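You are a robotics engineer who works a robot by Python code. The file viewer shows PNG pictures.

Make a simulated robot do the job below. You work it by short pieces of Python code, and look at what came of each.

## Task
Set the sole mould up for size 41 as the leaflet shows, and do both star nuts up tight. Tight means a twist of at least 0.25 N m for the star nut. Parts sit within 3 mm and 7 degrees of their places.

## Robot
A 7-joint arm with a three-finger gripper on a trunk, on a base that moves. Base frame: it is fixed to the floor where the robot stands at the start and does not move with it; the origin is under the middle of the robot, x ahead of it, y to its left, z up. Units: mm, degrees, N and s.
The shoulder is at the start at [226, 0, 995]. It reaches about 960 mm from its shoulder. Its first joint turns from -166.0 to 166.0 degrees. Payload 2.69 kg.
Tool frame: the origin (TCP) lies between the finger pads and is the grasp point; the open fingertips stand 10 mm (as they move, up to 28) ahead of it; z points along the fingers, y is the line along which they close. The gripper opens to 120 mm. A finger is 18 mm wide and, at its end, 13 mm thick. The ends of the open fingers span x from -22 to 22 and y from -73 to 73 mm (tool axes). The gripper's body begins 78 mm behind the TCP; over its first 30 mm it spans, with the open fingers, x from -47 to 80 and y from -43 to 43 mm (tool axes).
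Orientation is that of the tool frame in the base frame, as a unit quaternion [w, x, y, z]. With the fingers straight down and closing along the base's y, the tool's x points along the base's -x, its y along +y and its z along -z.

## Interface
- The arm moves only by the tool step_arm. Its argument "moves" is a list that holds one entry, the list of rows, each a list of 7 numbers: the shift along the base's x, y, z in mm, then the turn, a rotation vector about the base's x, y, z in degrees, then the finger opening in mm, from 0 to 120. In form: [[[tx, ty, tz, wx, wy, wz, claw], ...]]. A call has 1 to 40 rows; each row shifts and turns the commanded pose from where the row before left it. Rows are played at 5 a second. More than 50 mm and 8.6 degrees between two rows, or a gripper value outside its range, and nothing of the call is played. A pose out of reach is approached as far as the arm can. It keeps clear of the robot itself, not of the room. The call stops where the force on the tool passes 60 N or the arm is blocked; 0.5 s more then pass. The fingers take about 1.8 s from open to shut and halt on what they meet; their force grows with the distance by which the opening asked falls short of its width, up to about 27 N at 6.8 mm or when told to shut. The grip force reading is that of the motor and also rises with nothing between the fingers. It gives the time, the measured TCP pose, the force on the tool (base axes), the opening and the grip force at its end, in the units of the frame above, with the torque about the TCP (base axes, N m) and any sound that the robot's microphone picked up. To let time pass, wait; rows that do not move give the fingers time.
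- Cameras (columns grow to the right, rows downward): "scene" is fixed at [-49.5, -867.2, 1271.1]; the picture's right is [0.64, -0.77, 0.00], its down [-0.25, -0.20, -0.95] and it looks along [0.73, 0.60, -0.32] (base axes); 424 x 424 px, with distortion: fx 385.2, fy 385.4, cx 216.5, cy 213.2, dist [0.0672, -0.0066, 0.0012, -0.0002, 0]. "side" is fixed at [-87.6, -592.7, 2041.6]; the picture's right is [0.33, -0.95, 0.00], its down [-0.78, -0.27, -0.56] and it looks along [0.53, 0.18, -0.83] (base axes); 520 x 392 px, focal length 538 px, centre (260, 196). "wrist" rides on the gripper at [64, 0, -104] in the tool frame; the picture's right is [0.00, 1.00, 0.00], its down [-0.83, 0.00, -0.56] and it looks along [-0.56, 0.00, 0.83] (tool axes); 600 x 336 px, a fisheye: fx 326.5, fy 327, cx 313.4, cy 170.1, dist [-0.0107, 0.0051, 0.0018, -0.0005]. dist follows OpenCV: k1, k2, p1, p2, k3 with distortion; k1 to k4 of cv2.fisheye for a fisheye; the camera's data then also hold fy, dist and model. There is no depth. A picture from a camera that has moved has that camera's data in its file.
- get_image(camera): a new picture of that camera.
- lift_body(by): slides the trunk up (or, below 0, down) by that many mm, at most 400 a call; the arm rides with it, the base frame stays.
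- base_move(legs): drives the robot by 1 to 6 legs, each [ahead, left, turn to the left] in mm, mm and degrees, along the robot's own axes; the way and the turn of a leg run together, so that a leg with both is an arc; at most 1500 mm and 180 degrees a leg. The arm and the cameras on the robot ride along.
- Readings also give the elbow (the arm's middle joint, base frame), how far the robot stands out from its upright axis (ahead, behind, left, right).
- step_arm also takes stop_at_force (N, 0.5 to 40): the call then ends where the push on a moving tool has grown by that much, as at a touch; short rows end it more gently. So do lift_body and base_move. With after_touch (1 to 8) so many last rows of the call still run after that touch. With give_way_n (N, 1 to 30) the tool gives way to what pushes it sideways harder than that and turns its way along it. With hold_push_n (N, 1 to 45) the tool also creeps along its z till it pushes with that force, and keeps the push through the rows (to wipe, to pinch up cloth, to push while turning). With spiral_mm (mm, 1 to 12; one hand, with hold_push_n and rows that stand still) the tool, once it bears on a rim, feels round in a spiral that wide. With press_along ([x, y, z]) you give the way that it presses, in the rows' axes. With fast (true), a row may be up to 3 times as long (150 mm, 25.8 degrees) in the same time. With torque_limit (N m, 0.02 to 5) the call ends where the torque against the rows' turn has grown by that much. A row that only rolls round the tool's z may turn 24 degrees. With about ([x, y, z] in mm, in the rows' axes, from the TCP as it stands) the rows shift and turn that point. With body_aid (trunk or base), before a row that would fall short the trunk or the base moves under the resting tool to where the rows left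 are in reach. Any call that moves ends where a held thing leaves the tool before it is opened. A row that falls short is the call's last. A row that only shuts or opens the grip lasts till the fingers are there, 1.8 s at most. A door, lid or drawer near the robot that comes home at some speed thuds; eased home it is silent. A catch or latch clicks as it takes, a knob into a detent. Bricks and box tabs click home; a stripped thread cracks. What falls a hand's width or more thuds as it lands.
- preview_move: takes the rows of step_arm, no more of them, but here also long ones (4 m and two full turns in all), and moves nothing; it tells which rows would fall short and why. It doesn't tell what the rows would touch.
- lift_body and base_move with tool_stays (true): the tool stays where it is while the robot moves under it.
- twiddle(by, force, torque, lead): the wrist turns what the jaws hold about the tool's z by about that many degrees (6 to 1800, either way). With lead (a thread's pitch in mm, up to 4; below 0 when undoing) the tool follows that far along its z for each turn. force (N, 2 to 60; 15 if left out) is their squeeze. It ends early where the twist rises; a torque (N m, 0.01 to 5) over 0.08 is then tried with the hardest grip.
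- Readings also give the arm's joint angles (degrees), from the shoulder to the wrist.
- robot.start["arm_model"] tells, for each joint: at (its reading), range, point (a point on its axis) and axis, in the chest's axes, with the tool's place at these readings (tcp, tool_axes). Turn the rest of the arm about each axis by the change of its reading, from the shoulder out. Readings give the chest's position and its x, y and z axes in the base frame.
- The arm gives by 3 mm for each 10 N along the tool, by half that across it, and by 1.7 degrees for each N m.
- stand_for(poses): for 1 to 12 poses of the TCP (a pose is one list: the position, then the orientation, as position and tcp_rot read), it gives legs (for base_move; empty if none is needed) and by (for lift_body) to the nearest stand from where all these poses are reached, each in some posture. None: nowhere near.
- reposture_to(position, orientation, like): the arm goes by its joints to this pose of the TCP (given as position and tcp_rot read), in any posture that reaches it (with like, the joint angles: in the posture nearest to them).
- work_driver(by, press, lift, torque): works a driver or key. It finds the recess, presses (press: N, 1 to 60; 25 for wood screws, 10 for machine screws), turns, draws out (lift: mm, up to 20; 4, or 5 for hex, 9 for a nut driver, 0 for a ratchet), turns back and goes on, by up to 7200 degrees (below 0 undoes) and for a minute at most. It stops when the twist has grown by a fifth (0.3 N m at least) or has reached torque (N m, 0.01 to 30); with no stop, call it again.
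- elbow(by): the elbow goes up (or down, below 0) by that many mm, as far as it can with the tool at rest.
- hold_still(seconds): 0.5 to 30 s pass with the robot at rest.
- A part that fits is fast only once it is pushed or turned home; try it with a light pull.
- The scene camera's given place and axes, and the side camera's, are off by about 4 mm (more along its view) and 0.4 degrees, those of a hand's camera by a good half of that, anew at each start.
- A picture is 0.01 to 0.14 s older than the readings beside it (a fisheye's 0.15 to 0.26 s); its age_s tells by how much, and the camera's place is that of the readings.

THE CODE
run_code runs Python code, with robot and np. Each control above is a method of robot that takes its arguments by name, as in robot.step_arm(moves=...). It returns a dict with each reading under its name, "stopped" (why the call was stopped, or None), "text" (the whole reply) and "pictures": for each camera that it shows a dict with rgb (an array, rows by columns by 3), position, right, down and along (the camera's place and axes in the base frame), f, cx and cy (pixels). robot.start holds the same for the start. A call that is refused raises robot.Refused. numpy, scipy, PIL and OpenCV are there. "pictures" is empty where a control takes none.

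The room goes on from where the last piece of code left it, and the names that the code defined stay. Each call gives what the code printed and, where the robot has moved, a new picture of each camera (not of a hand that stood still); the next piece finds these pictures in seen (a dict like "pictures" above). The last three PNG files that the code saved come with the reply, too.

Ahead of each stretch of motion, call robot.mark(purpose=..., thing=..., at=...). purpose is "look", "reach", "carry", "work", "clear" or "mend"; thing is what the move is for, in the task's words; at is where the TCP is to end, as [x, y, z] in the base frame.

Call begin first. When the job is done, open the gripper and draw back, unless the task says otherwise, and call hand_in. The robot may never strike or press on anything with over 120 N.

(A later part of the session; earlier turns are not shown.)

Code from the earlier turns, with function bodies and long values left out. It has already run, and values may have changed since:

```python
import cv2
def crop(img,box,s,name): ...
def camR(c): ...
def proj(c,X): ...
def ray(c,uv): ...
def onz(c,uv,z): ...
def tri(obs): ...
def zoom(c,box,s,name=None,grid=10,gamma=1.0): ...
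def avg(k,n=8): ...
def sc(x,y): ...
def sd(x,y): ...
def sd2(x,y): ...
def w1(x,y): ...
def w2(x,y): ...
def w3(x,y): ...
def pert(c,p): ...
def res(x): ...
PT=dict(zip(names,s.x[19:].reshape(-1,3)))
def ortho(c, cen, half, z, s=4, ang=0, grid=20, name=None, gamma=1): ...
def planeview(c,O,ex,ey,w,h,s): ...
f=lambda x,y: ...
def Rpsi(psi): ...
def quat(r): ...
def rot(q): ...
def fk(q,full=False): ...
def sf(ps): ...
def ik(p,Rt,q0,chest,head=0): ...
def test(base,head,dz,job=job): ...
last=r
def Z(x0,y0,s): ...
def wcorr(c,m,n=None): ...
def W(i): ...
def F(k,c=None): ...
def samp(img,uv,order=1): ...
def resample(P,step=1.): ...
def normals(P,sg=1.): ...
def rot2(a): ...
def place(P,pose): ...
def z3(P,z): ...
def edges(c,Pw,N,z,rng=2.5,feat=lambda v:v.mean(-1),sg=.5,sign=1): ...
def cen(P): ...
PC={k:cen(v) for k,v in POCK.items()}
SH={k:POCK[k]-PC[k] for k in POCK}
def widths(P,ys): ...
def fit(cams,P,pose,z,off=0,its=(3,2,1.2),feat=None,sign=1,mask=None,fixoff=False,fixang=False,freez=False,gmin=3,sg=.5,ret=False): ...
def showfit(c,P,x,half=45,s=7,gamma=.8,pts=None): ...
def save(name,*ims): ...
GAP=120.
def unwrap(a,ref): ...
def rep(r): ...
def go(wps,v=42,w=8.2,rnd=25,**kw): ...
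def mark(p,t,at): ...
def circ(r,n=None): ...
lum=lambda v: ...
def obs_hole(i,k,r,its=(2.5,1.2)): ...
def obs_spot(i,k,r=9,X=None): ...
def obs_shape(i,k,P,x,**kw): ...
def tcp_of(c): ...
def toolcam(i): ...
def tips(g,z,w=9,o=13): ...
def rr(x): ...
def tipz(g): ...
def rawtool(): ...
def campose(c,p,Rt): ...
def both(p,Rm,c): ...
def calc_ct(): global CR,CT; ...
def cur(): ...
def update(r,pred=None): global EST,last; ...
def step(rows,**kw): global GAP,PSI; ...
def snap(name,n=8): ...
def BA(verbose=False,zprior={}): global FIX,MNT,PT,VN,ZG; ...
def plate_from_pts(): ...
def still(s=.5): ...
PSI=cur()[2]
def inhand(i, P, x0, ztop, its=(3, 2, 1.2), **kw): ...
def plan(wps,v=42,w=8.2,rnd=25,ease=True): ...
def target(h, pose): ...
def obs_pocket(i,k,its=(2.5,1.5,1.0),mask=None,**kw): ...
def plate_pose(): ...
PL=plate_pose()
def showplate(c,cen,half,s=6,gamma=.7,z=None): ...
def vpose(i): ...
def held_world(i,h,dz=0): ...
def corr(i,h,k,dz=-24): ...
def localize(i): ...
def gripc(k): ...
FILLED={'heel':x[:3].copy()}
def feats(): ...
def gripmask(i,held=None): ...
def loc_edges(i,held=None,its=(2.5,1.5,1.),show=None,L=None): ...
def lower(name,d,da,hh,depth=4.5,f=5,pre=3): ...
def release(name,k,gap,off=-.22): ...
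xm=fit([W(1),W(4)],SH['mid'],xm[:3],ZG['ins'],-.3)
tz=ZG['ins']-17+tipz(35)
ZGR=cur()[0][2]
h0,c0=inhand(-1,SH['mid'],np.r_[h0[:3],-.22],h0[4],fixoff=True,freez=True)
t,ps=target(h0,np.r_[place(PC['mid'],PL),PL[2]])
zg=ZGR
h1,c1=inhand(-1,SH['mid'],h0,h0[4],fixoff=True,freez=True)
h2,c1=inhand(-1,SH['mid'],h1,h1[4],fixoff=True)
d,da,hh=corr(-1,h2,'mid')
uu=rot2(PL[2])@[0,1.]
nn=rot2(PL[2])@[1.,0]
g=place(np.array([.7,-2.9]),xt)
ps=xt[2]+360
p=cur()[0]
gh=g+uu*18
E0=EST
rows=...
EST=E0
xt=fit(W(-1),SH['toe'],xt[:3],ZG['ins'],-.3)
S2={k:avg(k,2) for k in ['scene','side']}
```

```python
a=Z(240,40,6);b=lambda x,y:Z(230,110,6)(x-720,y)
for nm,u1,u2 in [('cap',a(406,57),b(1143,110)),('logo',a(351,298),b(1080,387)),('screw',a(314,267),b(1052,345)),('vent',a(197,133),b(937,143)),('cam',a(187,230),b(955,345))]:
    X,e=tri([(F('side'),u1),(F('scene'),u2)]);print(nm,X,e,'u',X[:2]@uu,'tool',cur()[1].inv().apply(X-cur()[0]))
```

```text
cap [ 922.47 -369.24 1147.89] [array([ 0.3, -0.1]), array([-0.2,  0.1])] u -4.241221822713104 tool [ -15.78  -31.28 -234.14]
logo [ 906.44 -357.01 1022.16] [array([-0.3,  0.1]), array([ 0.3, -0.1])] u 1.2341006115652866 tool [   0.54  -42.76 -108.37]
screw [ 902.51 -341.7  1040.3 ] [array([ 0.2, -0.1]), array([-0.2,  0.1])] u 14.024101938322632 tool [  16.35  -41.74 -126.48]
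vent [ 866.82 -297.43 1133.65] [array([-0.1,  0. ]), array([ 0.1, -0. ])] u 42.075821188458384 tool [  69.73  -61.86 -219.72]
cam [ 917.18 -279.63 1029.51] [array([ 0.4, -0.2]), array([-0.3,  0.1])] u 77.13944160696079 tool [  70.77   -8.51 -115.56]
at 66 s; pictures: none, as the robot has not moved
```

```python
g=place(np.array([.7,-2.9]),xt);tz=ZG['ins']-17+tipz(33);ps=xt[2]+360
mark('reach','toe insert',[*g,tz])
step(plan([[*g,899,ps,50],[*g,tz,ps,50]],v=22,rnd=12)+[[0,0,0,0,0,0,0]])
v=snap('toe grip');ZGR=cur()[0][2]
h0,c0=inhand(-1,SH['toe'],[-.7,2.9,0],ZG['ins']-ZGR)
h0,c0=inhand(-1,SH['toe'],np.r_[h0[:3],-.22],h0[4],fixoff=True,freez=True)
save('b.png',showfit(c0,SH['toe'],h0))
assert 30<last['finger_gap']<35
t,ps=target(h0,np.r_[place(PC['toe'],PL),PL[2]]);ps=unwrap(ps,-21);zg=ZGR;print(t,ps)
mark('carry','toe insert',[*t,zg+25])
p=cur()[0]
go([[*(p[:2]+uu*12),zg+38,PSI,0],[880,-285,zg+66,PSI-30,0],[700,-290,zg+72,150,0],[t[0]+30,t[1]+22,zg+70,ps+22,0],[*t,zg+56,ps,0],[*t,zg+38,ps,0]],v=30,w=12.5,fast=True)
still()
v=snap('toe over pocket')
h1,c1=inhand(-1,SH['toe'],h0,h0[4],fixoff=True,freez=True)
loc_edges(-1,(SH['toe'],h1,24),show='a.png')
d,da,hh=corr(-1,h1,'toe')
```

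```text
meas-pred [-0.89 -0.71 -3.06] [ 0.11  0.13 -0.11]
t 68.3 pos [ 939.54 -362.13  871.44] psi 288.14 tilt [-0.13  0.11] F [-0.7, 0.4, 0.0] T [-0.04, -0.01, 0.02] gap 32.1 26.5 
   q [32.1, 104.1, 103.6, 37.0, 70.7, 93.4, -156.6] elb [680.5, -116.1, 1078.3] trunk [-572.0, 41.0] STOP None
   >> joints allow a turn about the tool's z of: [330.0, -10.0]
view 25 toe grip
fit [-1.48  3.05 -0.14 -0.33 -7.94] n 148 of 157 med 0.135
fit [-1.16  3.05 -0.11 -0.22 -8.52] n 148 of 157 med 0.139
[ 480.58 -426.99] -21.463450130493676
   meas-pred [0.18 1.28 0.78] [0.22 0.03 0.05]
t 74.5 pos [ 480.67 -426.28  909.86] psi -21.44 tilt [-0.02  0.11] F [-1.0, 0.3, -3.4] T [-0.02, -0.02, 0.02] gap 32.1 26.3 
   q [33.7, 103.6, 76.4, 110.7, 72.2, 97.8, 73.7] elb [670.8, -123.6, 1088.1] trunk [-572.0, 41.0] STOP None
   >> joints allow a turn about the tool's z of: [100.0, -250.0]
t 75.0 pos [ 480.76 -425.8   910.16] psi -21.29 tilt [-0.05  0.16] F [0.9, -0.2, -2.1] T [-0.01, 0.0, 0.02] gap 32.1 26.8 
   q [33.7, 103.6, 76.4, 110.6, 72.2, 97.7, 73.6] elb [670.8, -123.6, 1088.1] trunk [-572.0, 41.0] STOP None
   >> mean force: [0.06, 0.02, -2.82]
view 26 toe over pocket
fit [-1.32  3.15 -0.05 -0.22 -8.14] n 146 of 157 med 0.195
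loc 26 [ 0.32 -0.44 -0.1   0.03 -0.07  0.05] pts 395 med px 0.46
bottom [ 481.14 -422.62  877.99] above plate 9.0 corr [-0.54 -1.1 ] -0.28
at 75 s; pictures: scene, wrist, side, b.png, a.png
```

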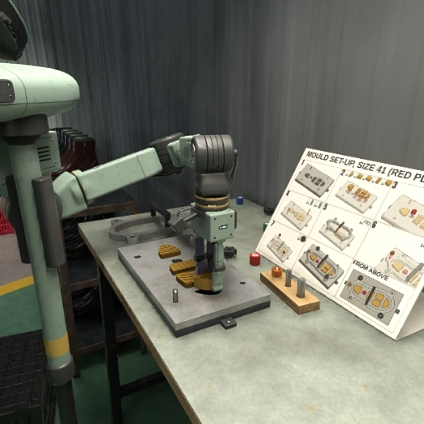

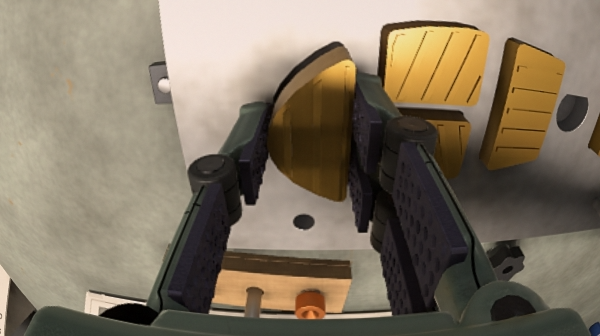

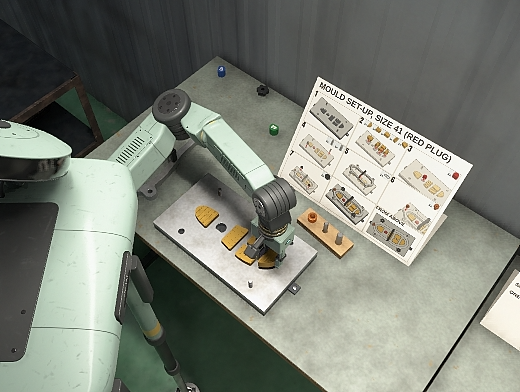

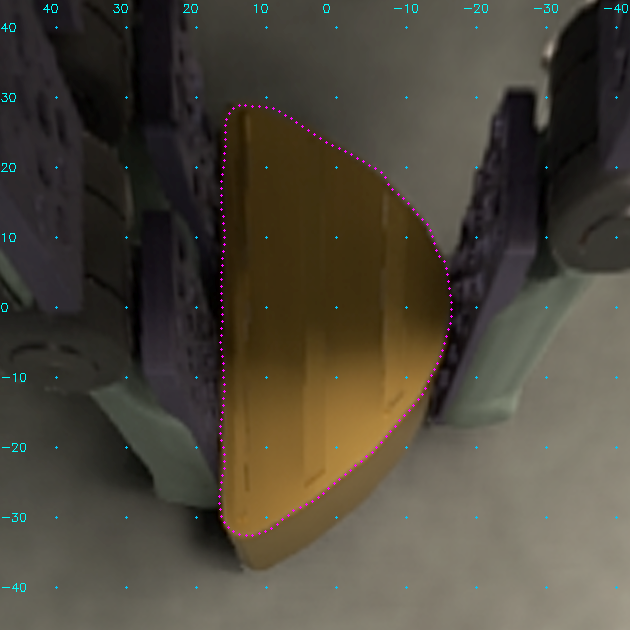

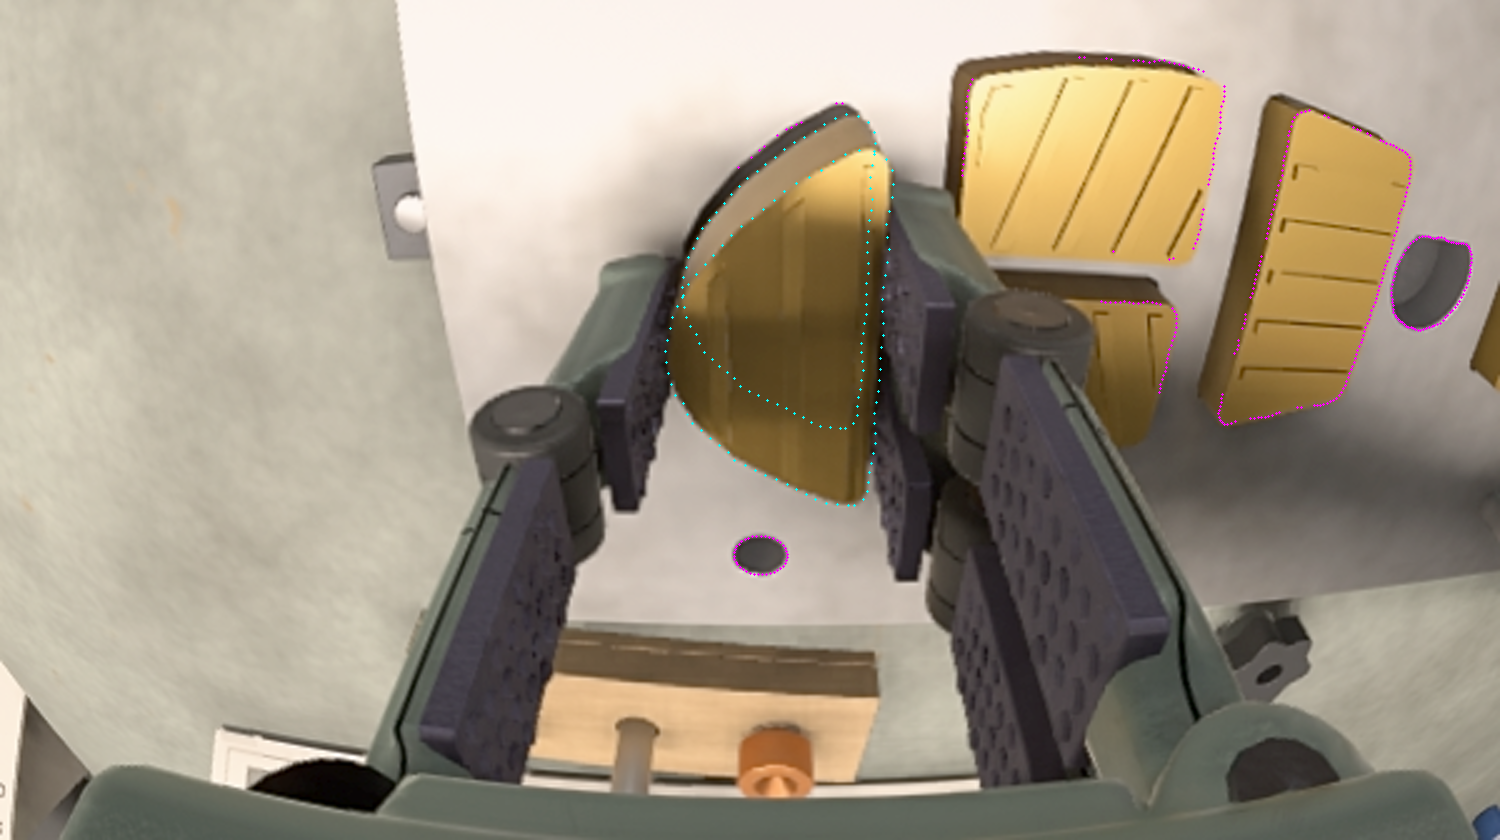

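```python
lower('toe insert',d*.8,0,hh,depth=3.5,f=6)
h2,c1=inhand(-1,SH['toe'],h1,h1[4],fixoff=True)
loc_edges(-1,(SH['toe'],h2,24),show='b.png');d,da,hh=corr(-1,h2,'toe')
if hh<-2.4: x=release('toe insert','toe',36)
```

```text
meas-pred [ 0.35 -1.45  1.2 ] [-0.06 -0.11  0.02]
t 76.4 pos [ 480.52 -427.47  898.33] psi -21.28 tilt [0.   0.12] F [-0.1, -0.1, -0.5] T [-0.03, 0.01, -0.01] gap 32.1 27.1 
   q [33.7, 102.8, 77.6, 111.2, 73.4, 96.8, 73.4] elb [674.0, -125.2, 1081.9] trunk [-572.0, 41.0] STOP None
   >> joints allow a turn about the tool's z of: [100.0, -250.0]
t 76.9 pos [ 480.71 -428.14  898.86] psi -21.27 tilt [-0.01  0.09] F [0.5, 0.8, -1.0] T [-0.05, -0.01, 0.0] gap 32.1 26.8 
   q [33.7, 102.8, 77.5, 111.3, 73.4, 96.7, 73.4] elb [674.0, -125.2, 1081.9] trunk [-572.0, 41.0] STOP None
   >> mean force: [0.24, 0.31, -0.46]
view 27 toe insert in
fit [-1.34  3.14 -0.2  -0.22 -8.14] n 145 of 157 med 0.198
loc 27 [ 0.37  0.32 -0.6   0.04 -0.04  0.15] pts 382 med px 0.51
bottom [ 481.1  -424.1   866.16] above plate -2.9 corr [-0.5   0.38] -0.25
   meas-pred [-0.18 -0.13 -0.07] [ 0.   -0.08  0.06]
t 77.6 pos [ 480.61 -428.21  898.82] psi -21.24 tilt [0.03 0.09] F [-0.3, -0.3, 2.3] T [-0.03, -0.02, -0.02] gap 35.9 0.0 
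   q [33.7, 102.7, 77.5, 111.3, 73.5, 96.7, 73.4] elb [674.0, -125.2, 1081.9] trunk [-572.0, 41.0] STOP None
   >> mean force: [0.47, 0.37, 1.85]
   >> joints allow a turn about the tool's z of: [100.0, -250.0]
view 28 toe insert released
loc 28 [ 0.39  0.25 -0.71  0.01 -0.03  0.15] pts 372 med px 0.5
fit [ 481.61 -424.29  -20.58   -0.22  878.61] n 152 of 157 med 0.179
[ 480.62 -423.72] proud 9.602771864433862
at 78 s; pictures: scene, wrist, side, b.png, a.png
```

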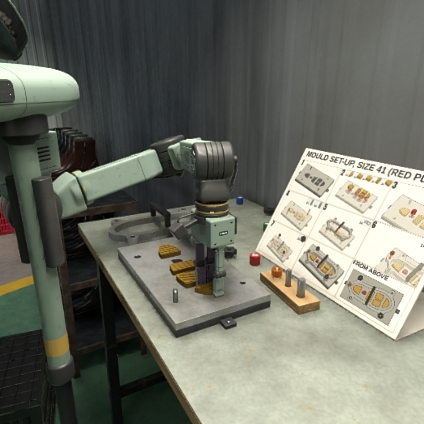

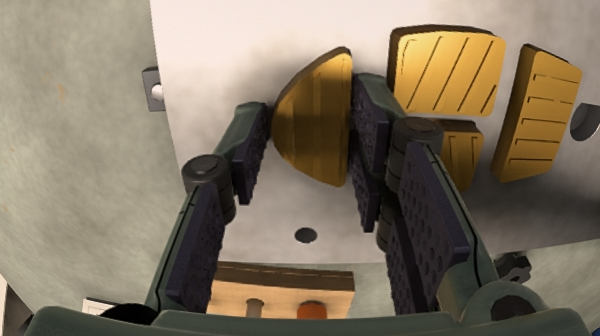

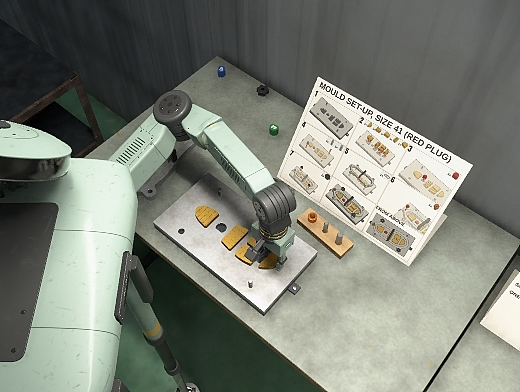

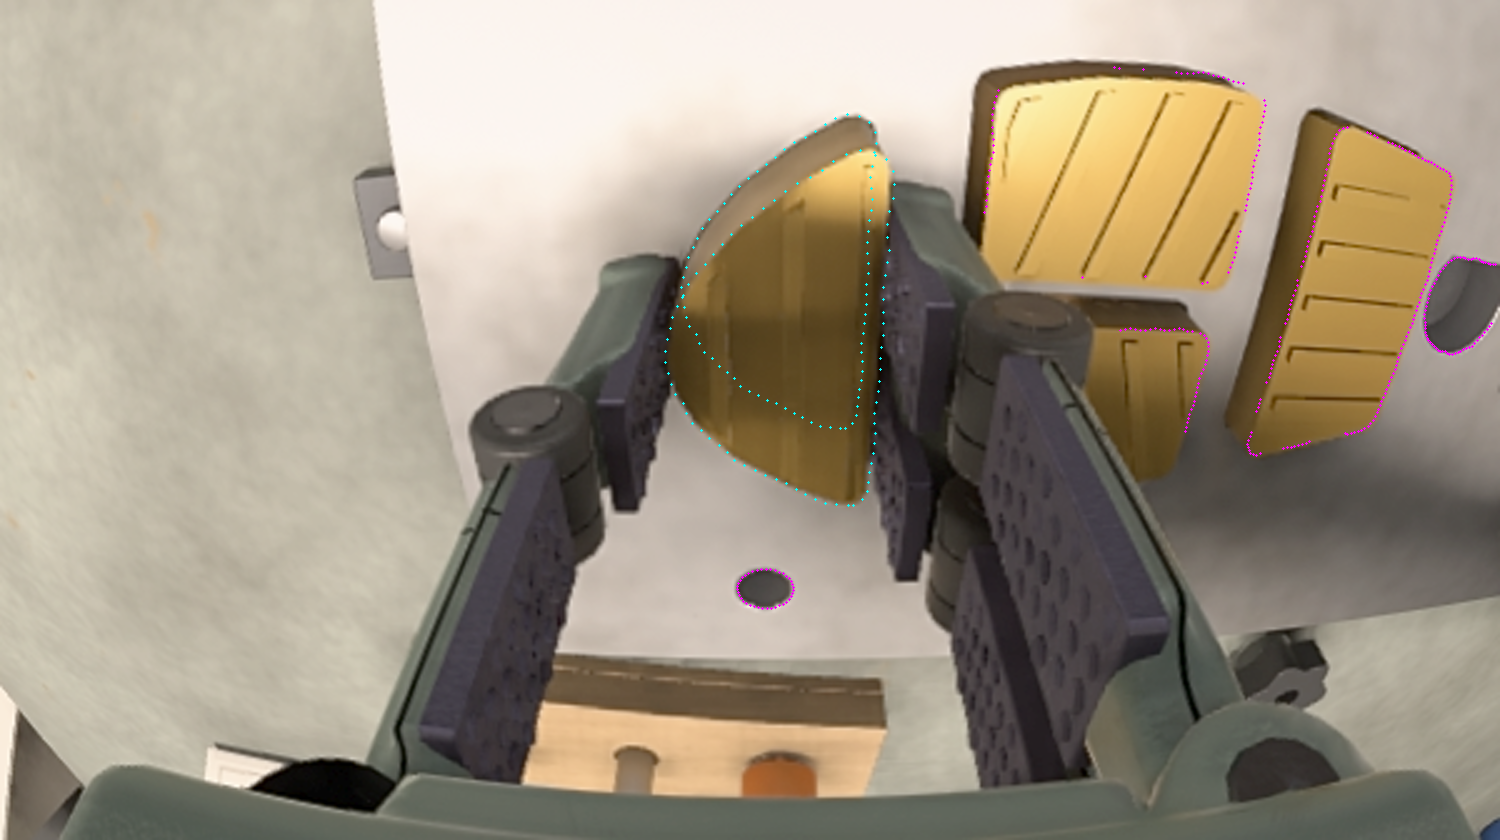

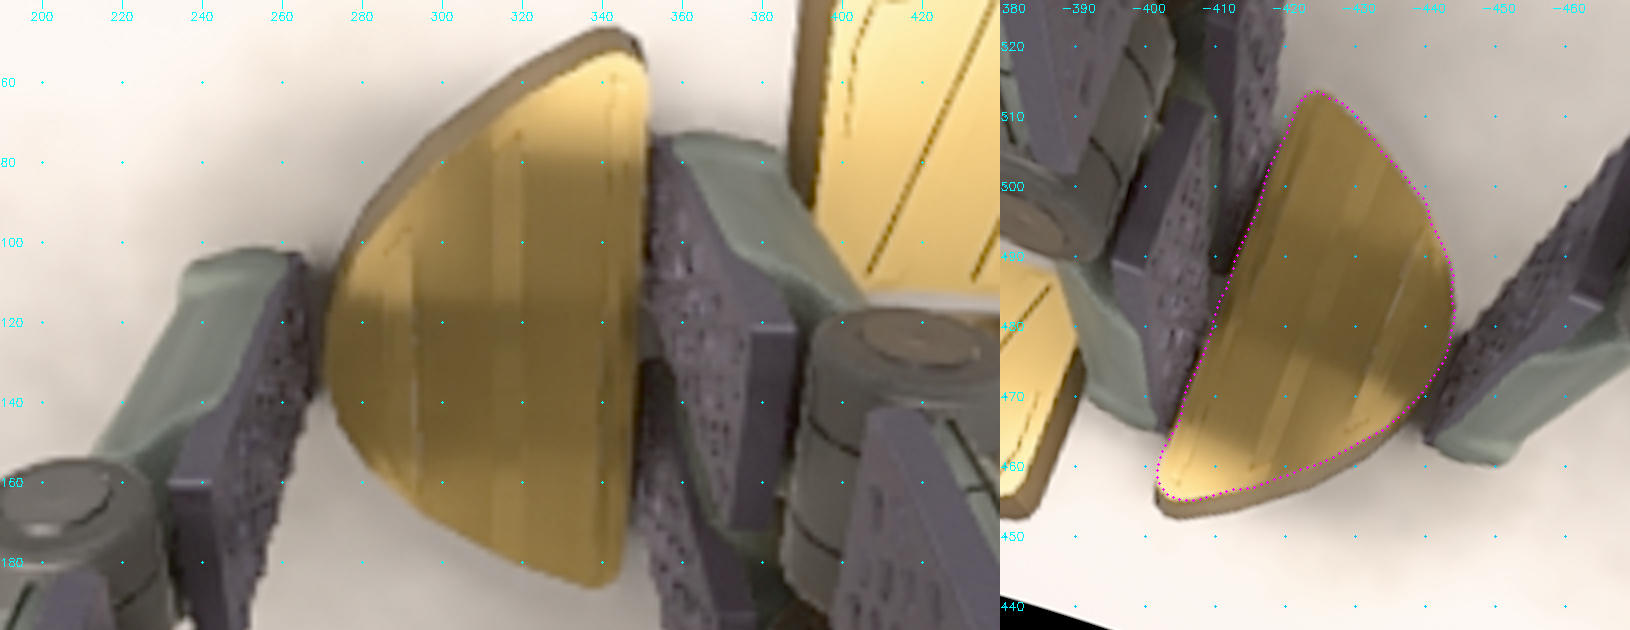

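```python
print(PT['red'])
ims=[]
for i in (1,17,21):
    xr_=fit(W(i),SH['plug'],[686,-392,200],ZG['ins'],-.3,its=(3,2,1.5,1.2),fixoff=True);ims.append(showfit(W(i),SH['plug'],xr_,30,7))
    if i==1: xr=xr_
save('a.png',*ims)
save('b.png',ortho(W(21),(686,-392),(70,70),843,5,ang=PL[2],grid=10),ortho(W(1),(686,-392),(70,70),843,5,ang=PL[2],grid=10))
print(SH['plug'].min(0),SH['plug'].max(0),xr[:2]@nn)
p=cur()[0]
for ps in (-65,-70,-75,-80,-85):
    print(ps,robot.preview_move(moves=[[[0,0,50,0,0,0,36],[686-p[0],-392-p[1],0,0,0,ps-PSI,36],[0,0,-73,0,0,0,36]]])['text'])
```

```text
[ 685.9  -392.3   864.36]
fit [ 685.97 -392.84  200.99   -0.3   863.5 ] n 83 of 85 med 0.21
fit [ 685.83 -392.75  199.79   -0.3   863.5 ] n 79 of 85 med 0.184
fit [ 686.53 -393.01  199.63   -0.3   863.5 ] n 82 of 85 med 0.185
[-11.56 -13.94] [12.96 13.87] 782.3572246661905
-65 every row is in reach
-70 every row is in reach
-75 every row is in reach
-80 every row is in reach
-85 every row is in reach
at 78 s; pictures: scene, wrist, side, a.png, b.png
```

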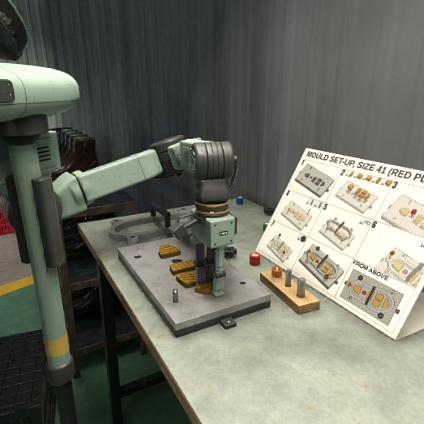

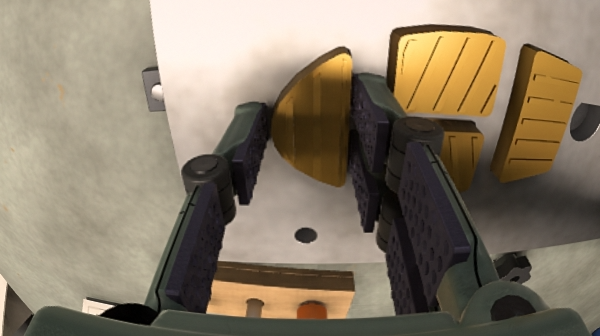

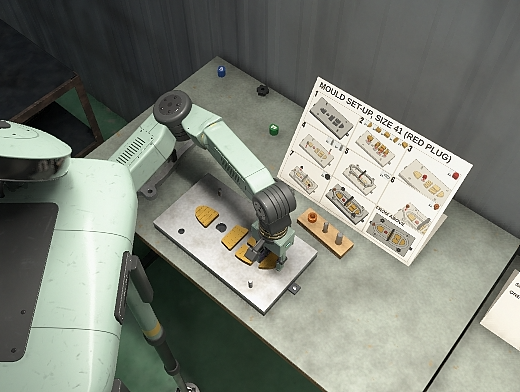

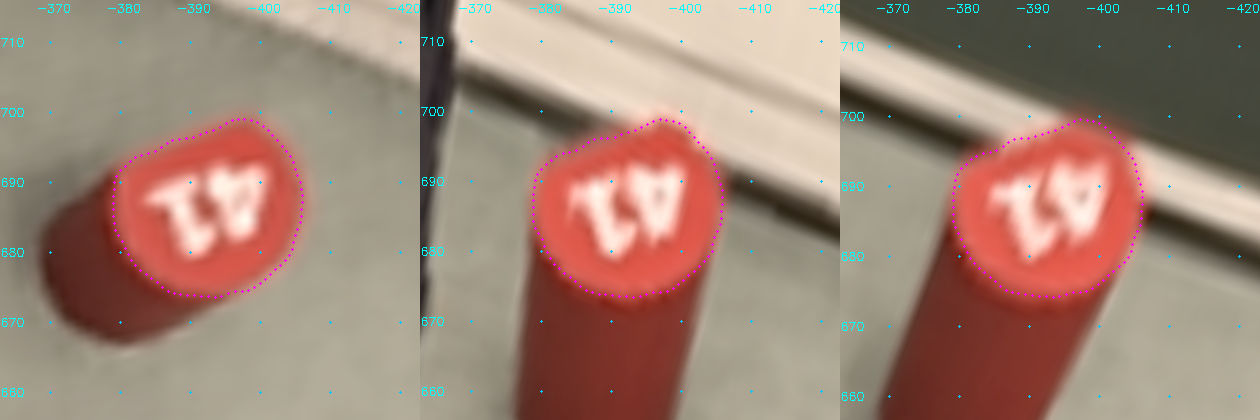

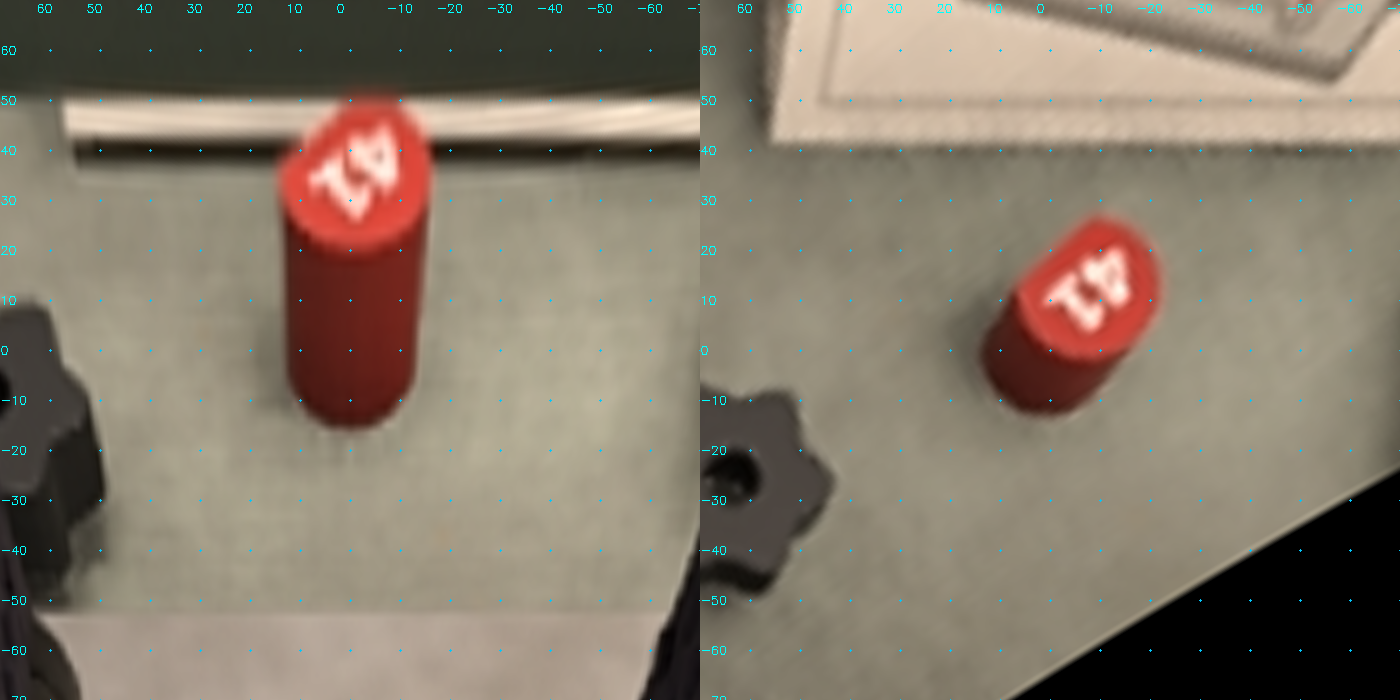

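```python
xr[2]=200.3
g=place(np.array([.7,0]),xr);tz=ZG['ins']-15+tipz(24);ps=xr[2]-270;p=cur()[0]
def upthen(wps,**kw):
    global EST
    rows=[[0,0,6,0,0,0,GAP],[0,0,14,0,0,0,GAP]];E0=EST;EST=(EST[0]+[0,0,20],EST[1])
    try: rows+=plan(wps,**kw)
    finally: EST=E0
    t=robot.preview_move(moves=[rows])['text'];print(len(rows),t);assert 'every row' in t;return rows
mark('reach','red plug',[*g,tz])
rows=upthen([[p[0]+12,p[1]+2,942,PSI-4,36],[g[0]-28,g[1],936,ps+3,36],[*g,908,ps,36],[*g,tz,ps,36]],v=36,rnd=20)
step(rows+[[0,0,0,0,0,0,0]])
v=snap('plug grip');ZGR=cur()[0][2]
h0,c0=inhand(-1,SH['plug'],[0,.7,270],ZG['ins']-ZGR)
save('b.png',showfit(c0,SH['plug'],h0,30,10))
```

```text
12 every row is in reach
   meas-pred [ 1.34  0.73 -1.44] [-0.02  0.18 -0.02]
t 81.1 pos [ 686.05 -392.69  875.47] psi -69.71 tilt [-0.09 -0.01] F [0.1, 0.2, -0.6] T [0.01, 0.01, 0.03] gap 23.3 27.0 
   q [18.6, 98.4, 80.5, 96.9, 80.3, 98.2, 152.4] elb [695.1, -36.0, 1051.5] trunk [-572.0, 41.0] STOP None
   >> joints allow a turn about the tool's z of: [20.0, -330.0]
view 29 plug grip
fit [  0.55   0.72 269.77  -0.16 -11.97] n 79 of 85 med 0.14
at 81 s; pictures: scene, wrist, side, b.png
```

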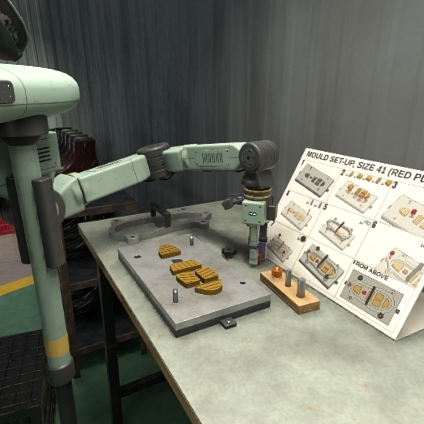

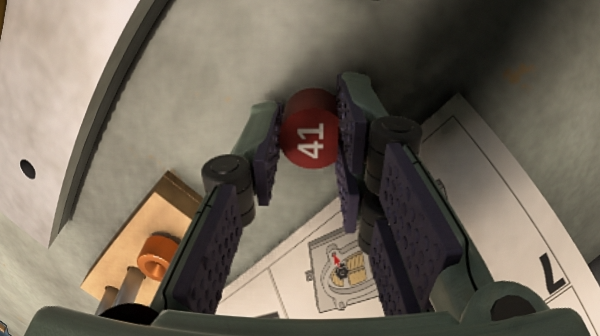

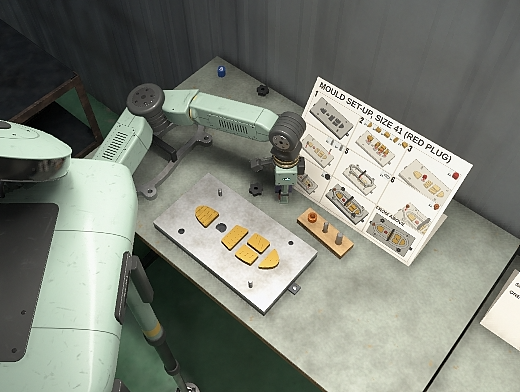

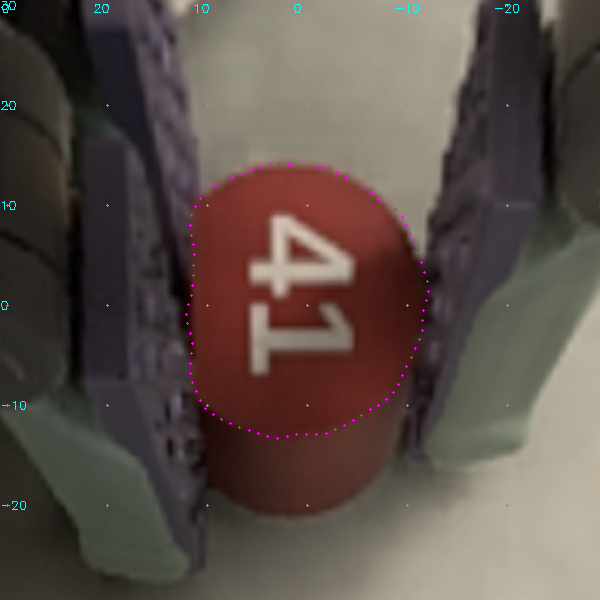

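```python
h0[2]=270.
t,ps=target(h0,np.r_[place(PC['plug'],PL),PL[2]]);ps=unwrap(ps,68);zg=ZGR;print(t,ps)
mark('carry','red plug',[*t,zg+23])
p=cur()[0]
go([[p[0]-4,p[1]+2,zg+38,PSI+3,0],[p[0]-42,p[1]+26,zg+62,PSI+30,0],[t[0]+15,t[1]-10,zg+62,ps-15,0],[*t,zg+52,ps,0],[*t,zg+38,ps,0]],v=30)
still()
v=snap('plug over pocket')
h1,c1=inhand(-1,SH['plug'],h0,h0[4],fixoff=True)
loc_edges(-1,(SH['plug'],h1,24),show='a.png')
d,da,hh=corr(-1,h1,'plug')
```

```text
[ 532.34 -277.42] 68.42993645262493
   meas-pred [-0.08  0.97 -1.67] [-0.01 -0.02  0.03]
t 85.5 pos [ 532.3  -276.89  912.55] psi 68.45 tilt [ 0.01 -0.  ] F [-0.2, 0.7, -0.4] T [0.01, 0.0, 0.01] gap 23.3 27.1 
   q [3.8, 107.9, 70.3, 130.8, 63.7, 92.4, -7.2] elb [677.5, 52.5, 1115.8] trunk [-572.0, 41.0] STOP None
   >> joints allow a turn about the tool's z of: [180.0, -170.0]
t 86.0 pos [ 531.92 -276.53  911.79] psi 68.29 tilt [ 0.01 -0.01] F [0.6, 0.5, -0.8] T [-0.01, -0.04, 0.0] gap 23.3 27.5 
   q [3.8, 107.9, 70.3, 130.8, 63.7, 92.3, -7.2] elb [677.5, 52.5, 1115.8] trunk [-572.0, 41.0] STOP None
   >> mean force: [-0.1, -0.06, -0.76]
view 30 plug over pocket
fit [  0.6    0.7  272.27  -0.16 -11.97] n 82 of 85 med 0.113
loc 30 [ 0.17  0.2  -0.19  0.01 -0.01  0.02] pts 167 med px 0.25
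bottom [ 531.67 -275.48  875.64] above plate 6.6 corr [ 0.17 -1.18] -2.16
at 86 s; pictures: scene, wrist, side, a.png
```

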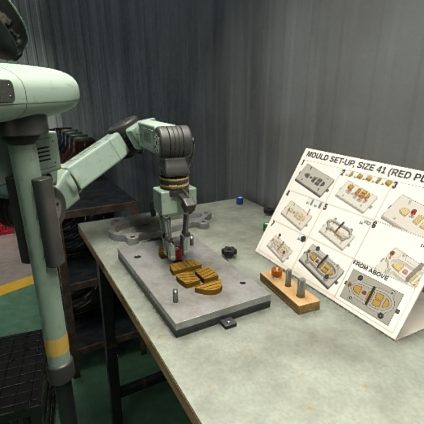

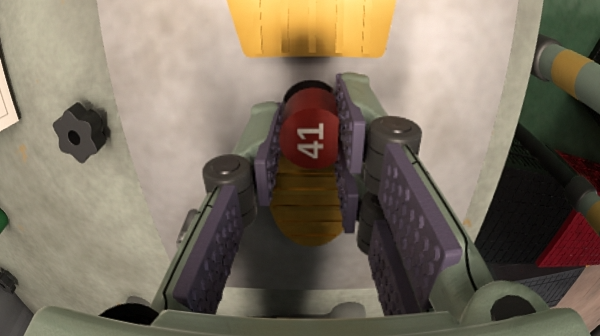

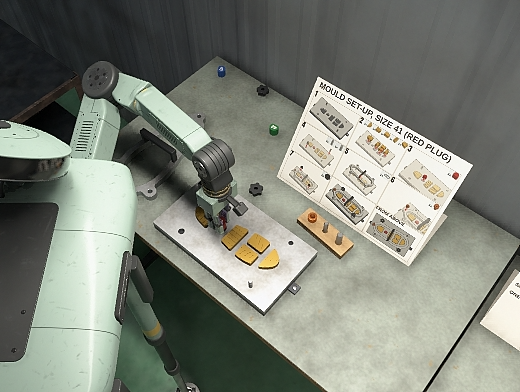

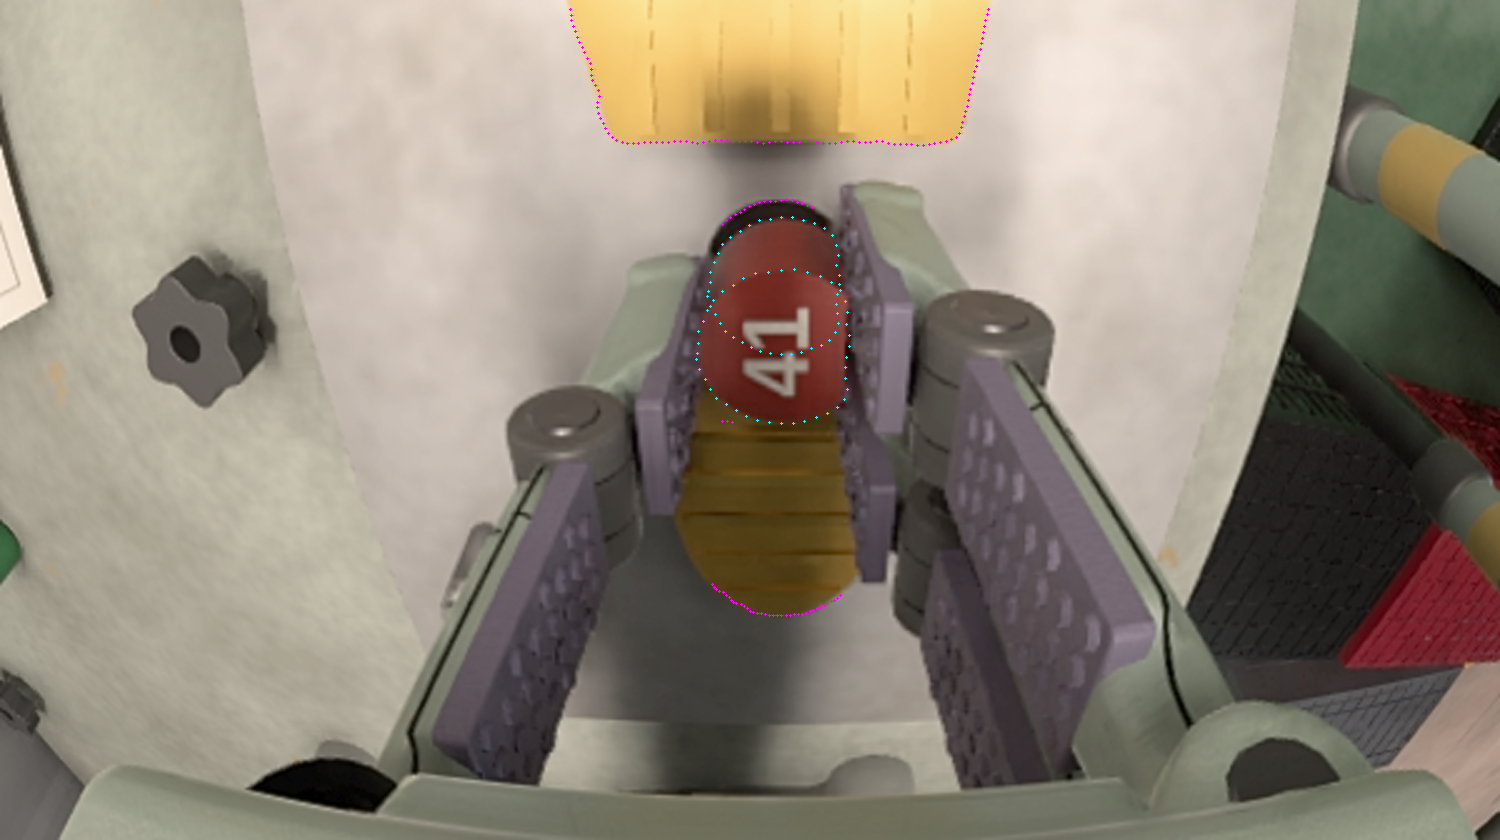

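```python
h1[2]=270
lower('red plug',d*.75,0,hh,depth=6,f=6)
loc_edges(-1,(SH['plug'],h1,24));d,da,hh=corr(-1,h1,'plug')
if hh<-3: x=release('red plug','plug',32,off=-.16)
```

```text
meas-pred [ 0.54 -0.15  1.07] [ 0.07 -0.03 -0.01]
t 87.6 pos [ 532.35 -277.49  899.74] psi 68.29 tilt [0.02 0.02] F [0.3, 0.3, -0.3] T [-0.02, 0.0, -0.02] gap 23.3 26.5 
   q [3.9, 107.4, 71.9, 131.6, 65.2, 91.4, -7.5] elb [678.2, 51.0, 1113.4] trunk [-572.0, 41.0] STOP None
   >> joints allow a turn about the tool's z of: [180.0, -170.0]
t 88.1 pos [ 532.52 -277.48  900.22] psi 68.37 tilt [0.05 0.05] F [0.9, -0.5, -0.9] T [0.03, -0.05, 0.01] gap 23.3 27.0 
   q [3.9, 107.4, 71.9, 131.6, 65.2, 91.3, -7.5] elb [678.2, 51.0, 1113.4] trunk [-572.0, 41.0] STOP None
   >> mean force: [1.01, 0.31, -0.69]
view 31 red plug in
loc 31 [ 0.01  0.55 -0.07  0.02  0.01 -0.  ] pts 150 med px 0.48
bottom [ 532.12 -276.02  864.2 ] above plate -4.8 corr [-0.25 -0.63] 0.06
   meas-pred [ 0. -0. -0.] [-0. -0. -0.]
t 89.0 pos [ 532.52 -277.48  900.22] psi 68.37 tilt [0.05 0.05] F [-0.6, 0.1, 0.9] T [-0.04, 0.0, 0.0] gap 32.0 0.0 
   q [3.9, 107.4, 71.9, 131.6, 65.2, 91.3, -7.5] elb [678.2, 51.0, 1113.4] trunk [-572.0, 41.0] STOP None
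   >> mean force: [0.18, 0.34, -0.31]
   >> joints allow a turn about the tool's z of: [180.0, -170.0]
view 32 red plug released
loc 32 [-0.09  0.57 -0.2   0.02  0.01  0.04] pts 209 med px 0.6
fit [ 532.44 -275.31  -21.66   -0.16  877.94] n 80 of 85 med 0.123
[ 531.87 -276.65] proud 8.933428052156046
at 89 s; pictures: scene, wrist, side, a.png
```

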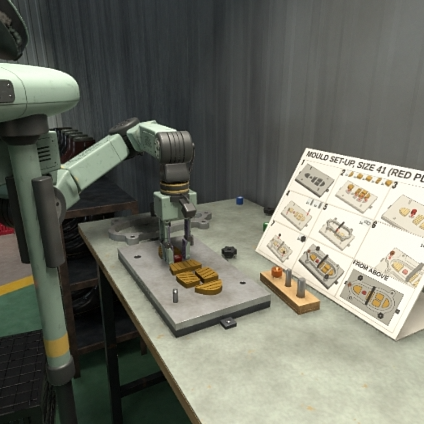

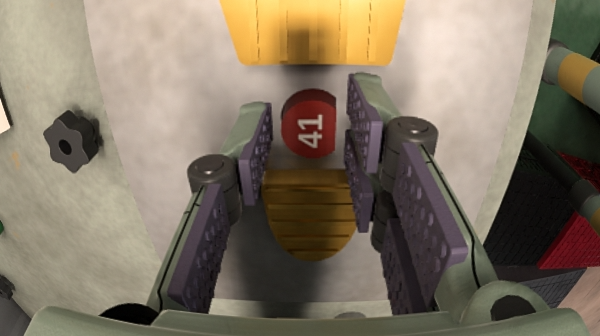

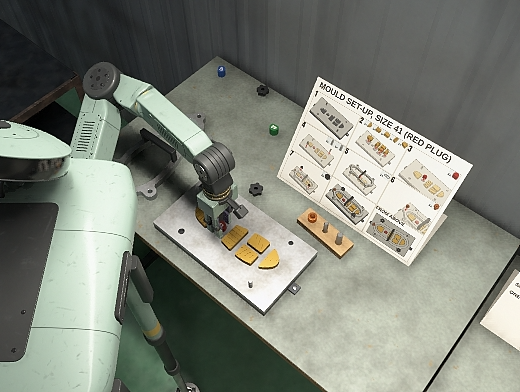

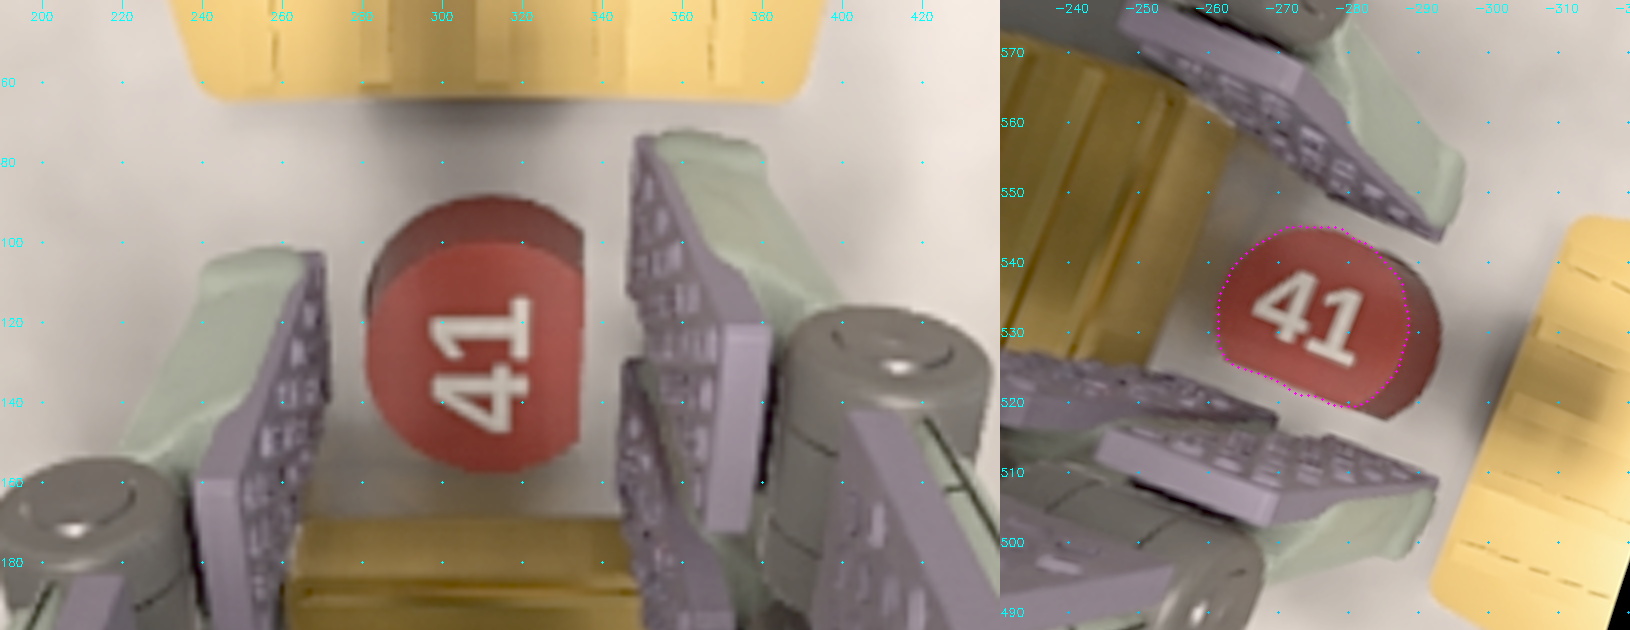

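```python
FILLED['plug']=np.r_[place(PC['plug'],PL),PL[2]]
for k in ['pinS','pinB','pinSb','pinBb','bush','holeSmall','holeBig','stud1top','stud1bot','stud2bot','nut1','nut2','fr_a','fr_b','fr_c','fr_d','fr_e']: print(k,PT[k])
def cylpts(cx,cy,r,zs,n=40): return np.vstack([z3(circ(r,n)+[cx,cy],z) for z in zs])
def over(c,box,s,X,gamma=.7,grid=10):
    im=zoom(c,box,s,None,grid=grid,gamma=gamma)
    for u in proj(c,X): cv2.circle(im,tuple(((u-box[:2]+.5)*s).round().astype(int).tolist()),1,(255,0,255),-1)
    return im
X=np.vstack([cylpts(*PT['pinSb'][:2],6,[858.5,897]),cylpts(*PT['pinBb'][:2],8,[858.5,897]),cylpts(*PT['bush'][:2],12,[858.5,876])])
save('a.png',over(W(21),np.array((60,230,170,320)),7,X),over(W(17),np.array((100,220,210,310)),7,X))
save('b.png',over(W(26),np.array((230,250,340,330)),7,X),over(W(29),np.array((90,220,200,300)),7,X))
save('c.png',over(F('scene'),np.array((255,255,325,320)),10,X),over(F('side'),np.array((290,200,360,265)),10,X))
```

```text
pinS [ 612.23 -525.35  896.08]
pinB [ 591.02 -565.27  897.32]
pinSb [ 613.17 -525.97  858.34]
pinBb [ 593.29 -565.47  858.17]
bush [ 635.02 -484.49  876.24]
holeSmall [ 546.49 -455.03  868.98]
holeBig [ 489.31 -185.53  869.02]
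stud1top [ 623.74 -238.54  894.76]
stud1bot [ 623.47 -238.42  869.1 ]
stud2bot [ 404.69 -398.81  869.04]
nut1 [ 678.73 -317.52  861.75]
nut2 [1030.48 -217.05  861.2 ]
fr_a [ 797.96 -126.54  859.06]
fr_b [847.53   8.33 859.07]
fr_c [867.77 -75.72 859.06]
fr_d [632.02  88.53 859.08]
fr_e [579.48 -54.59 859.11]
at 89 s; pictures: a.png, b.png, c.png
```

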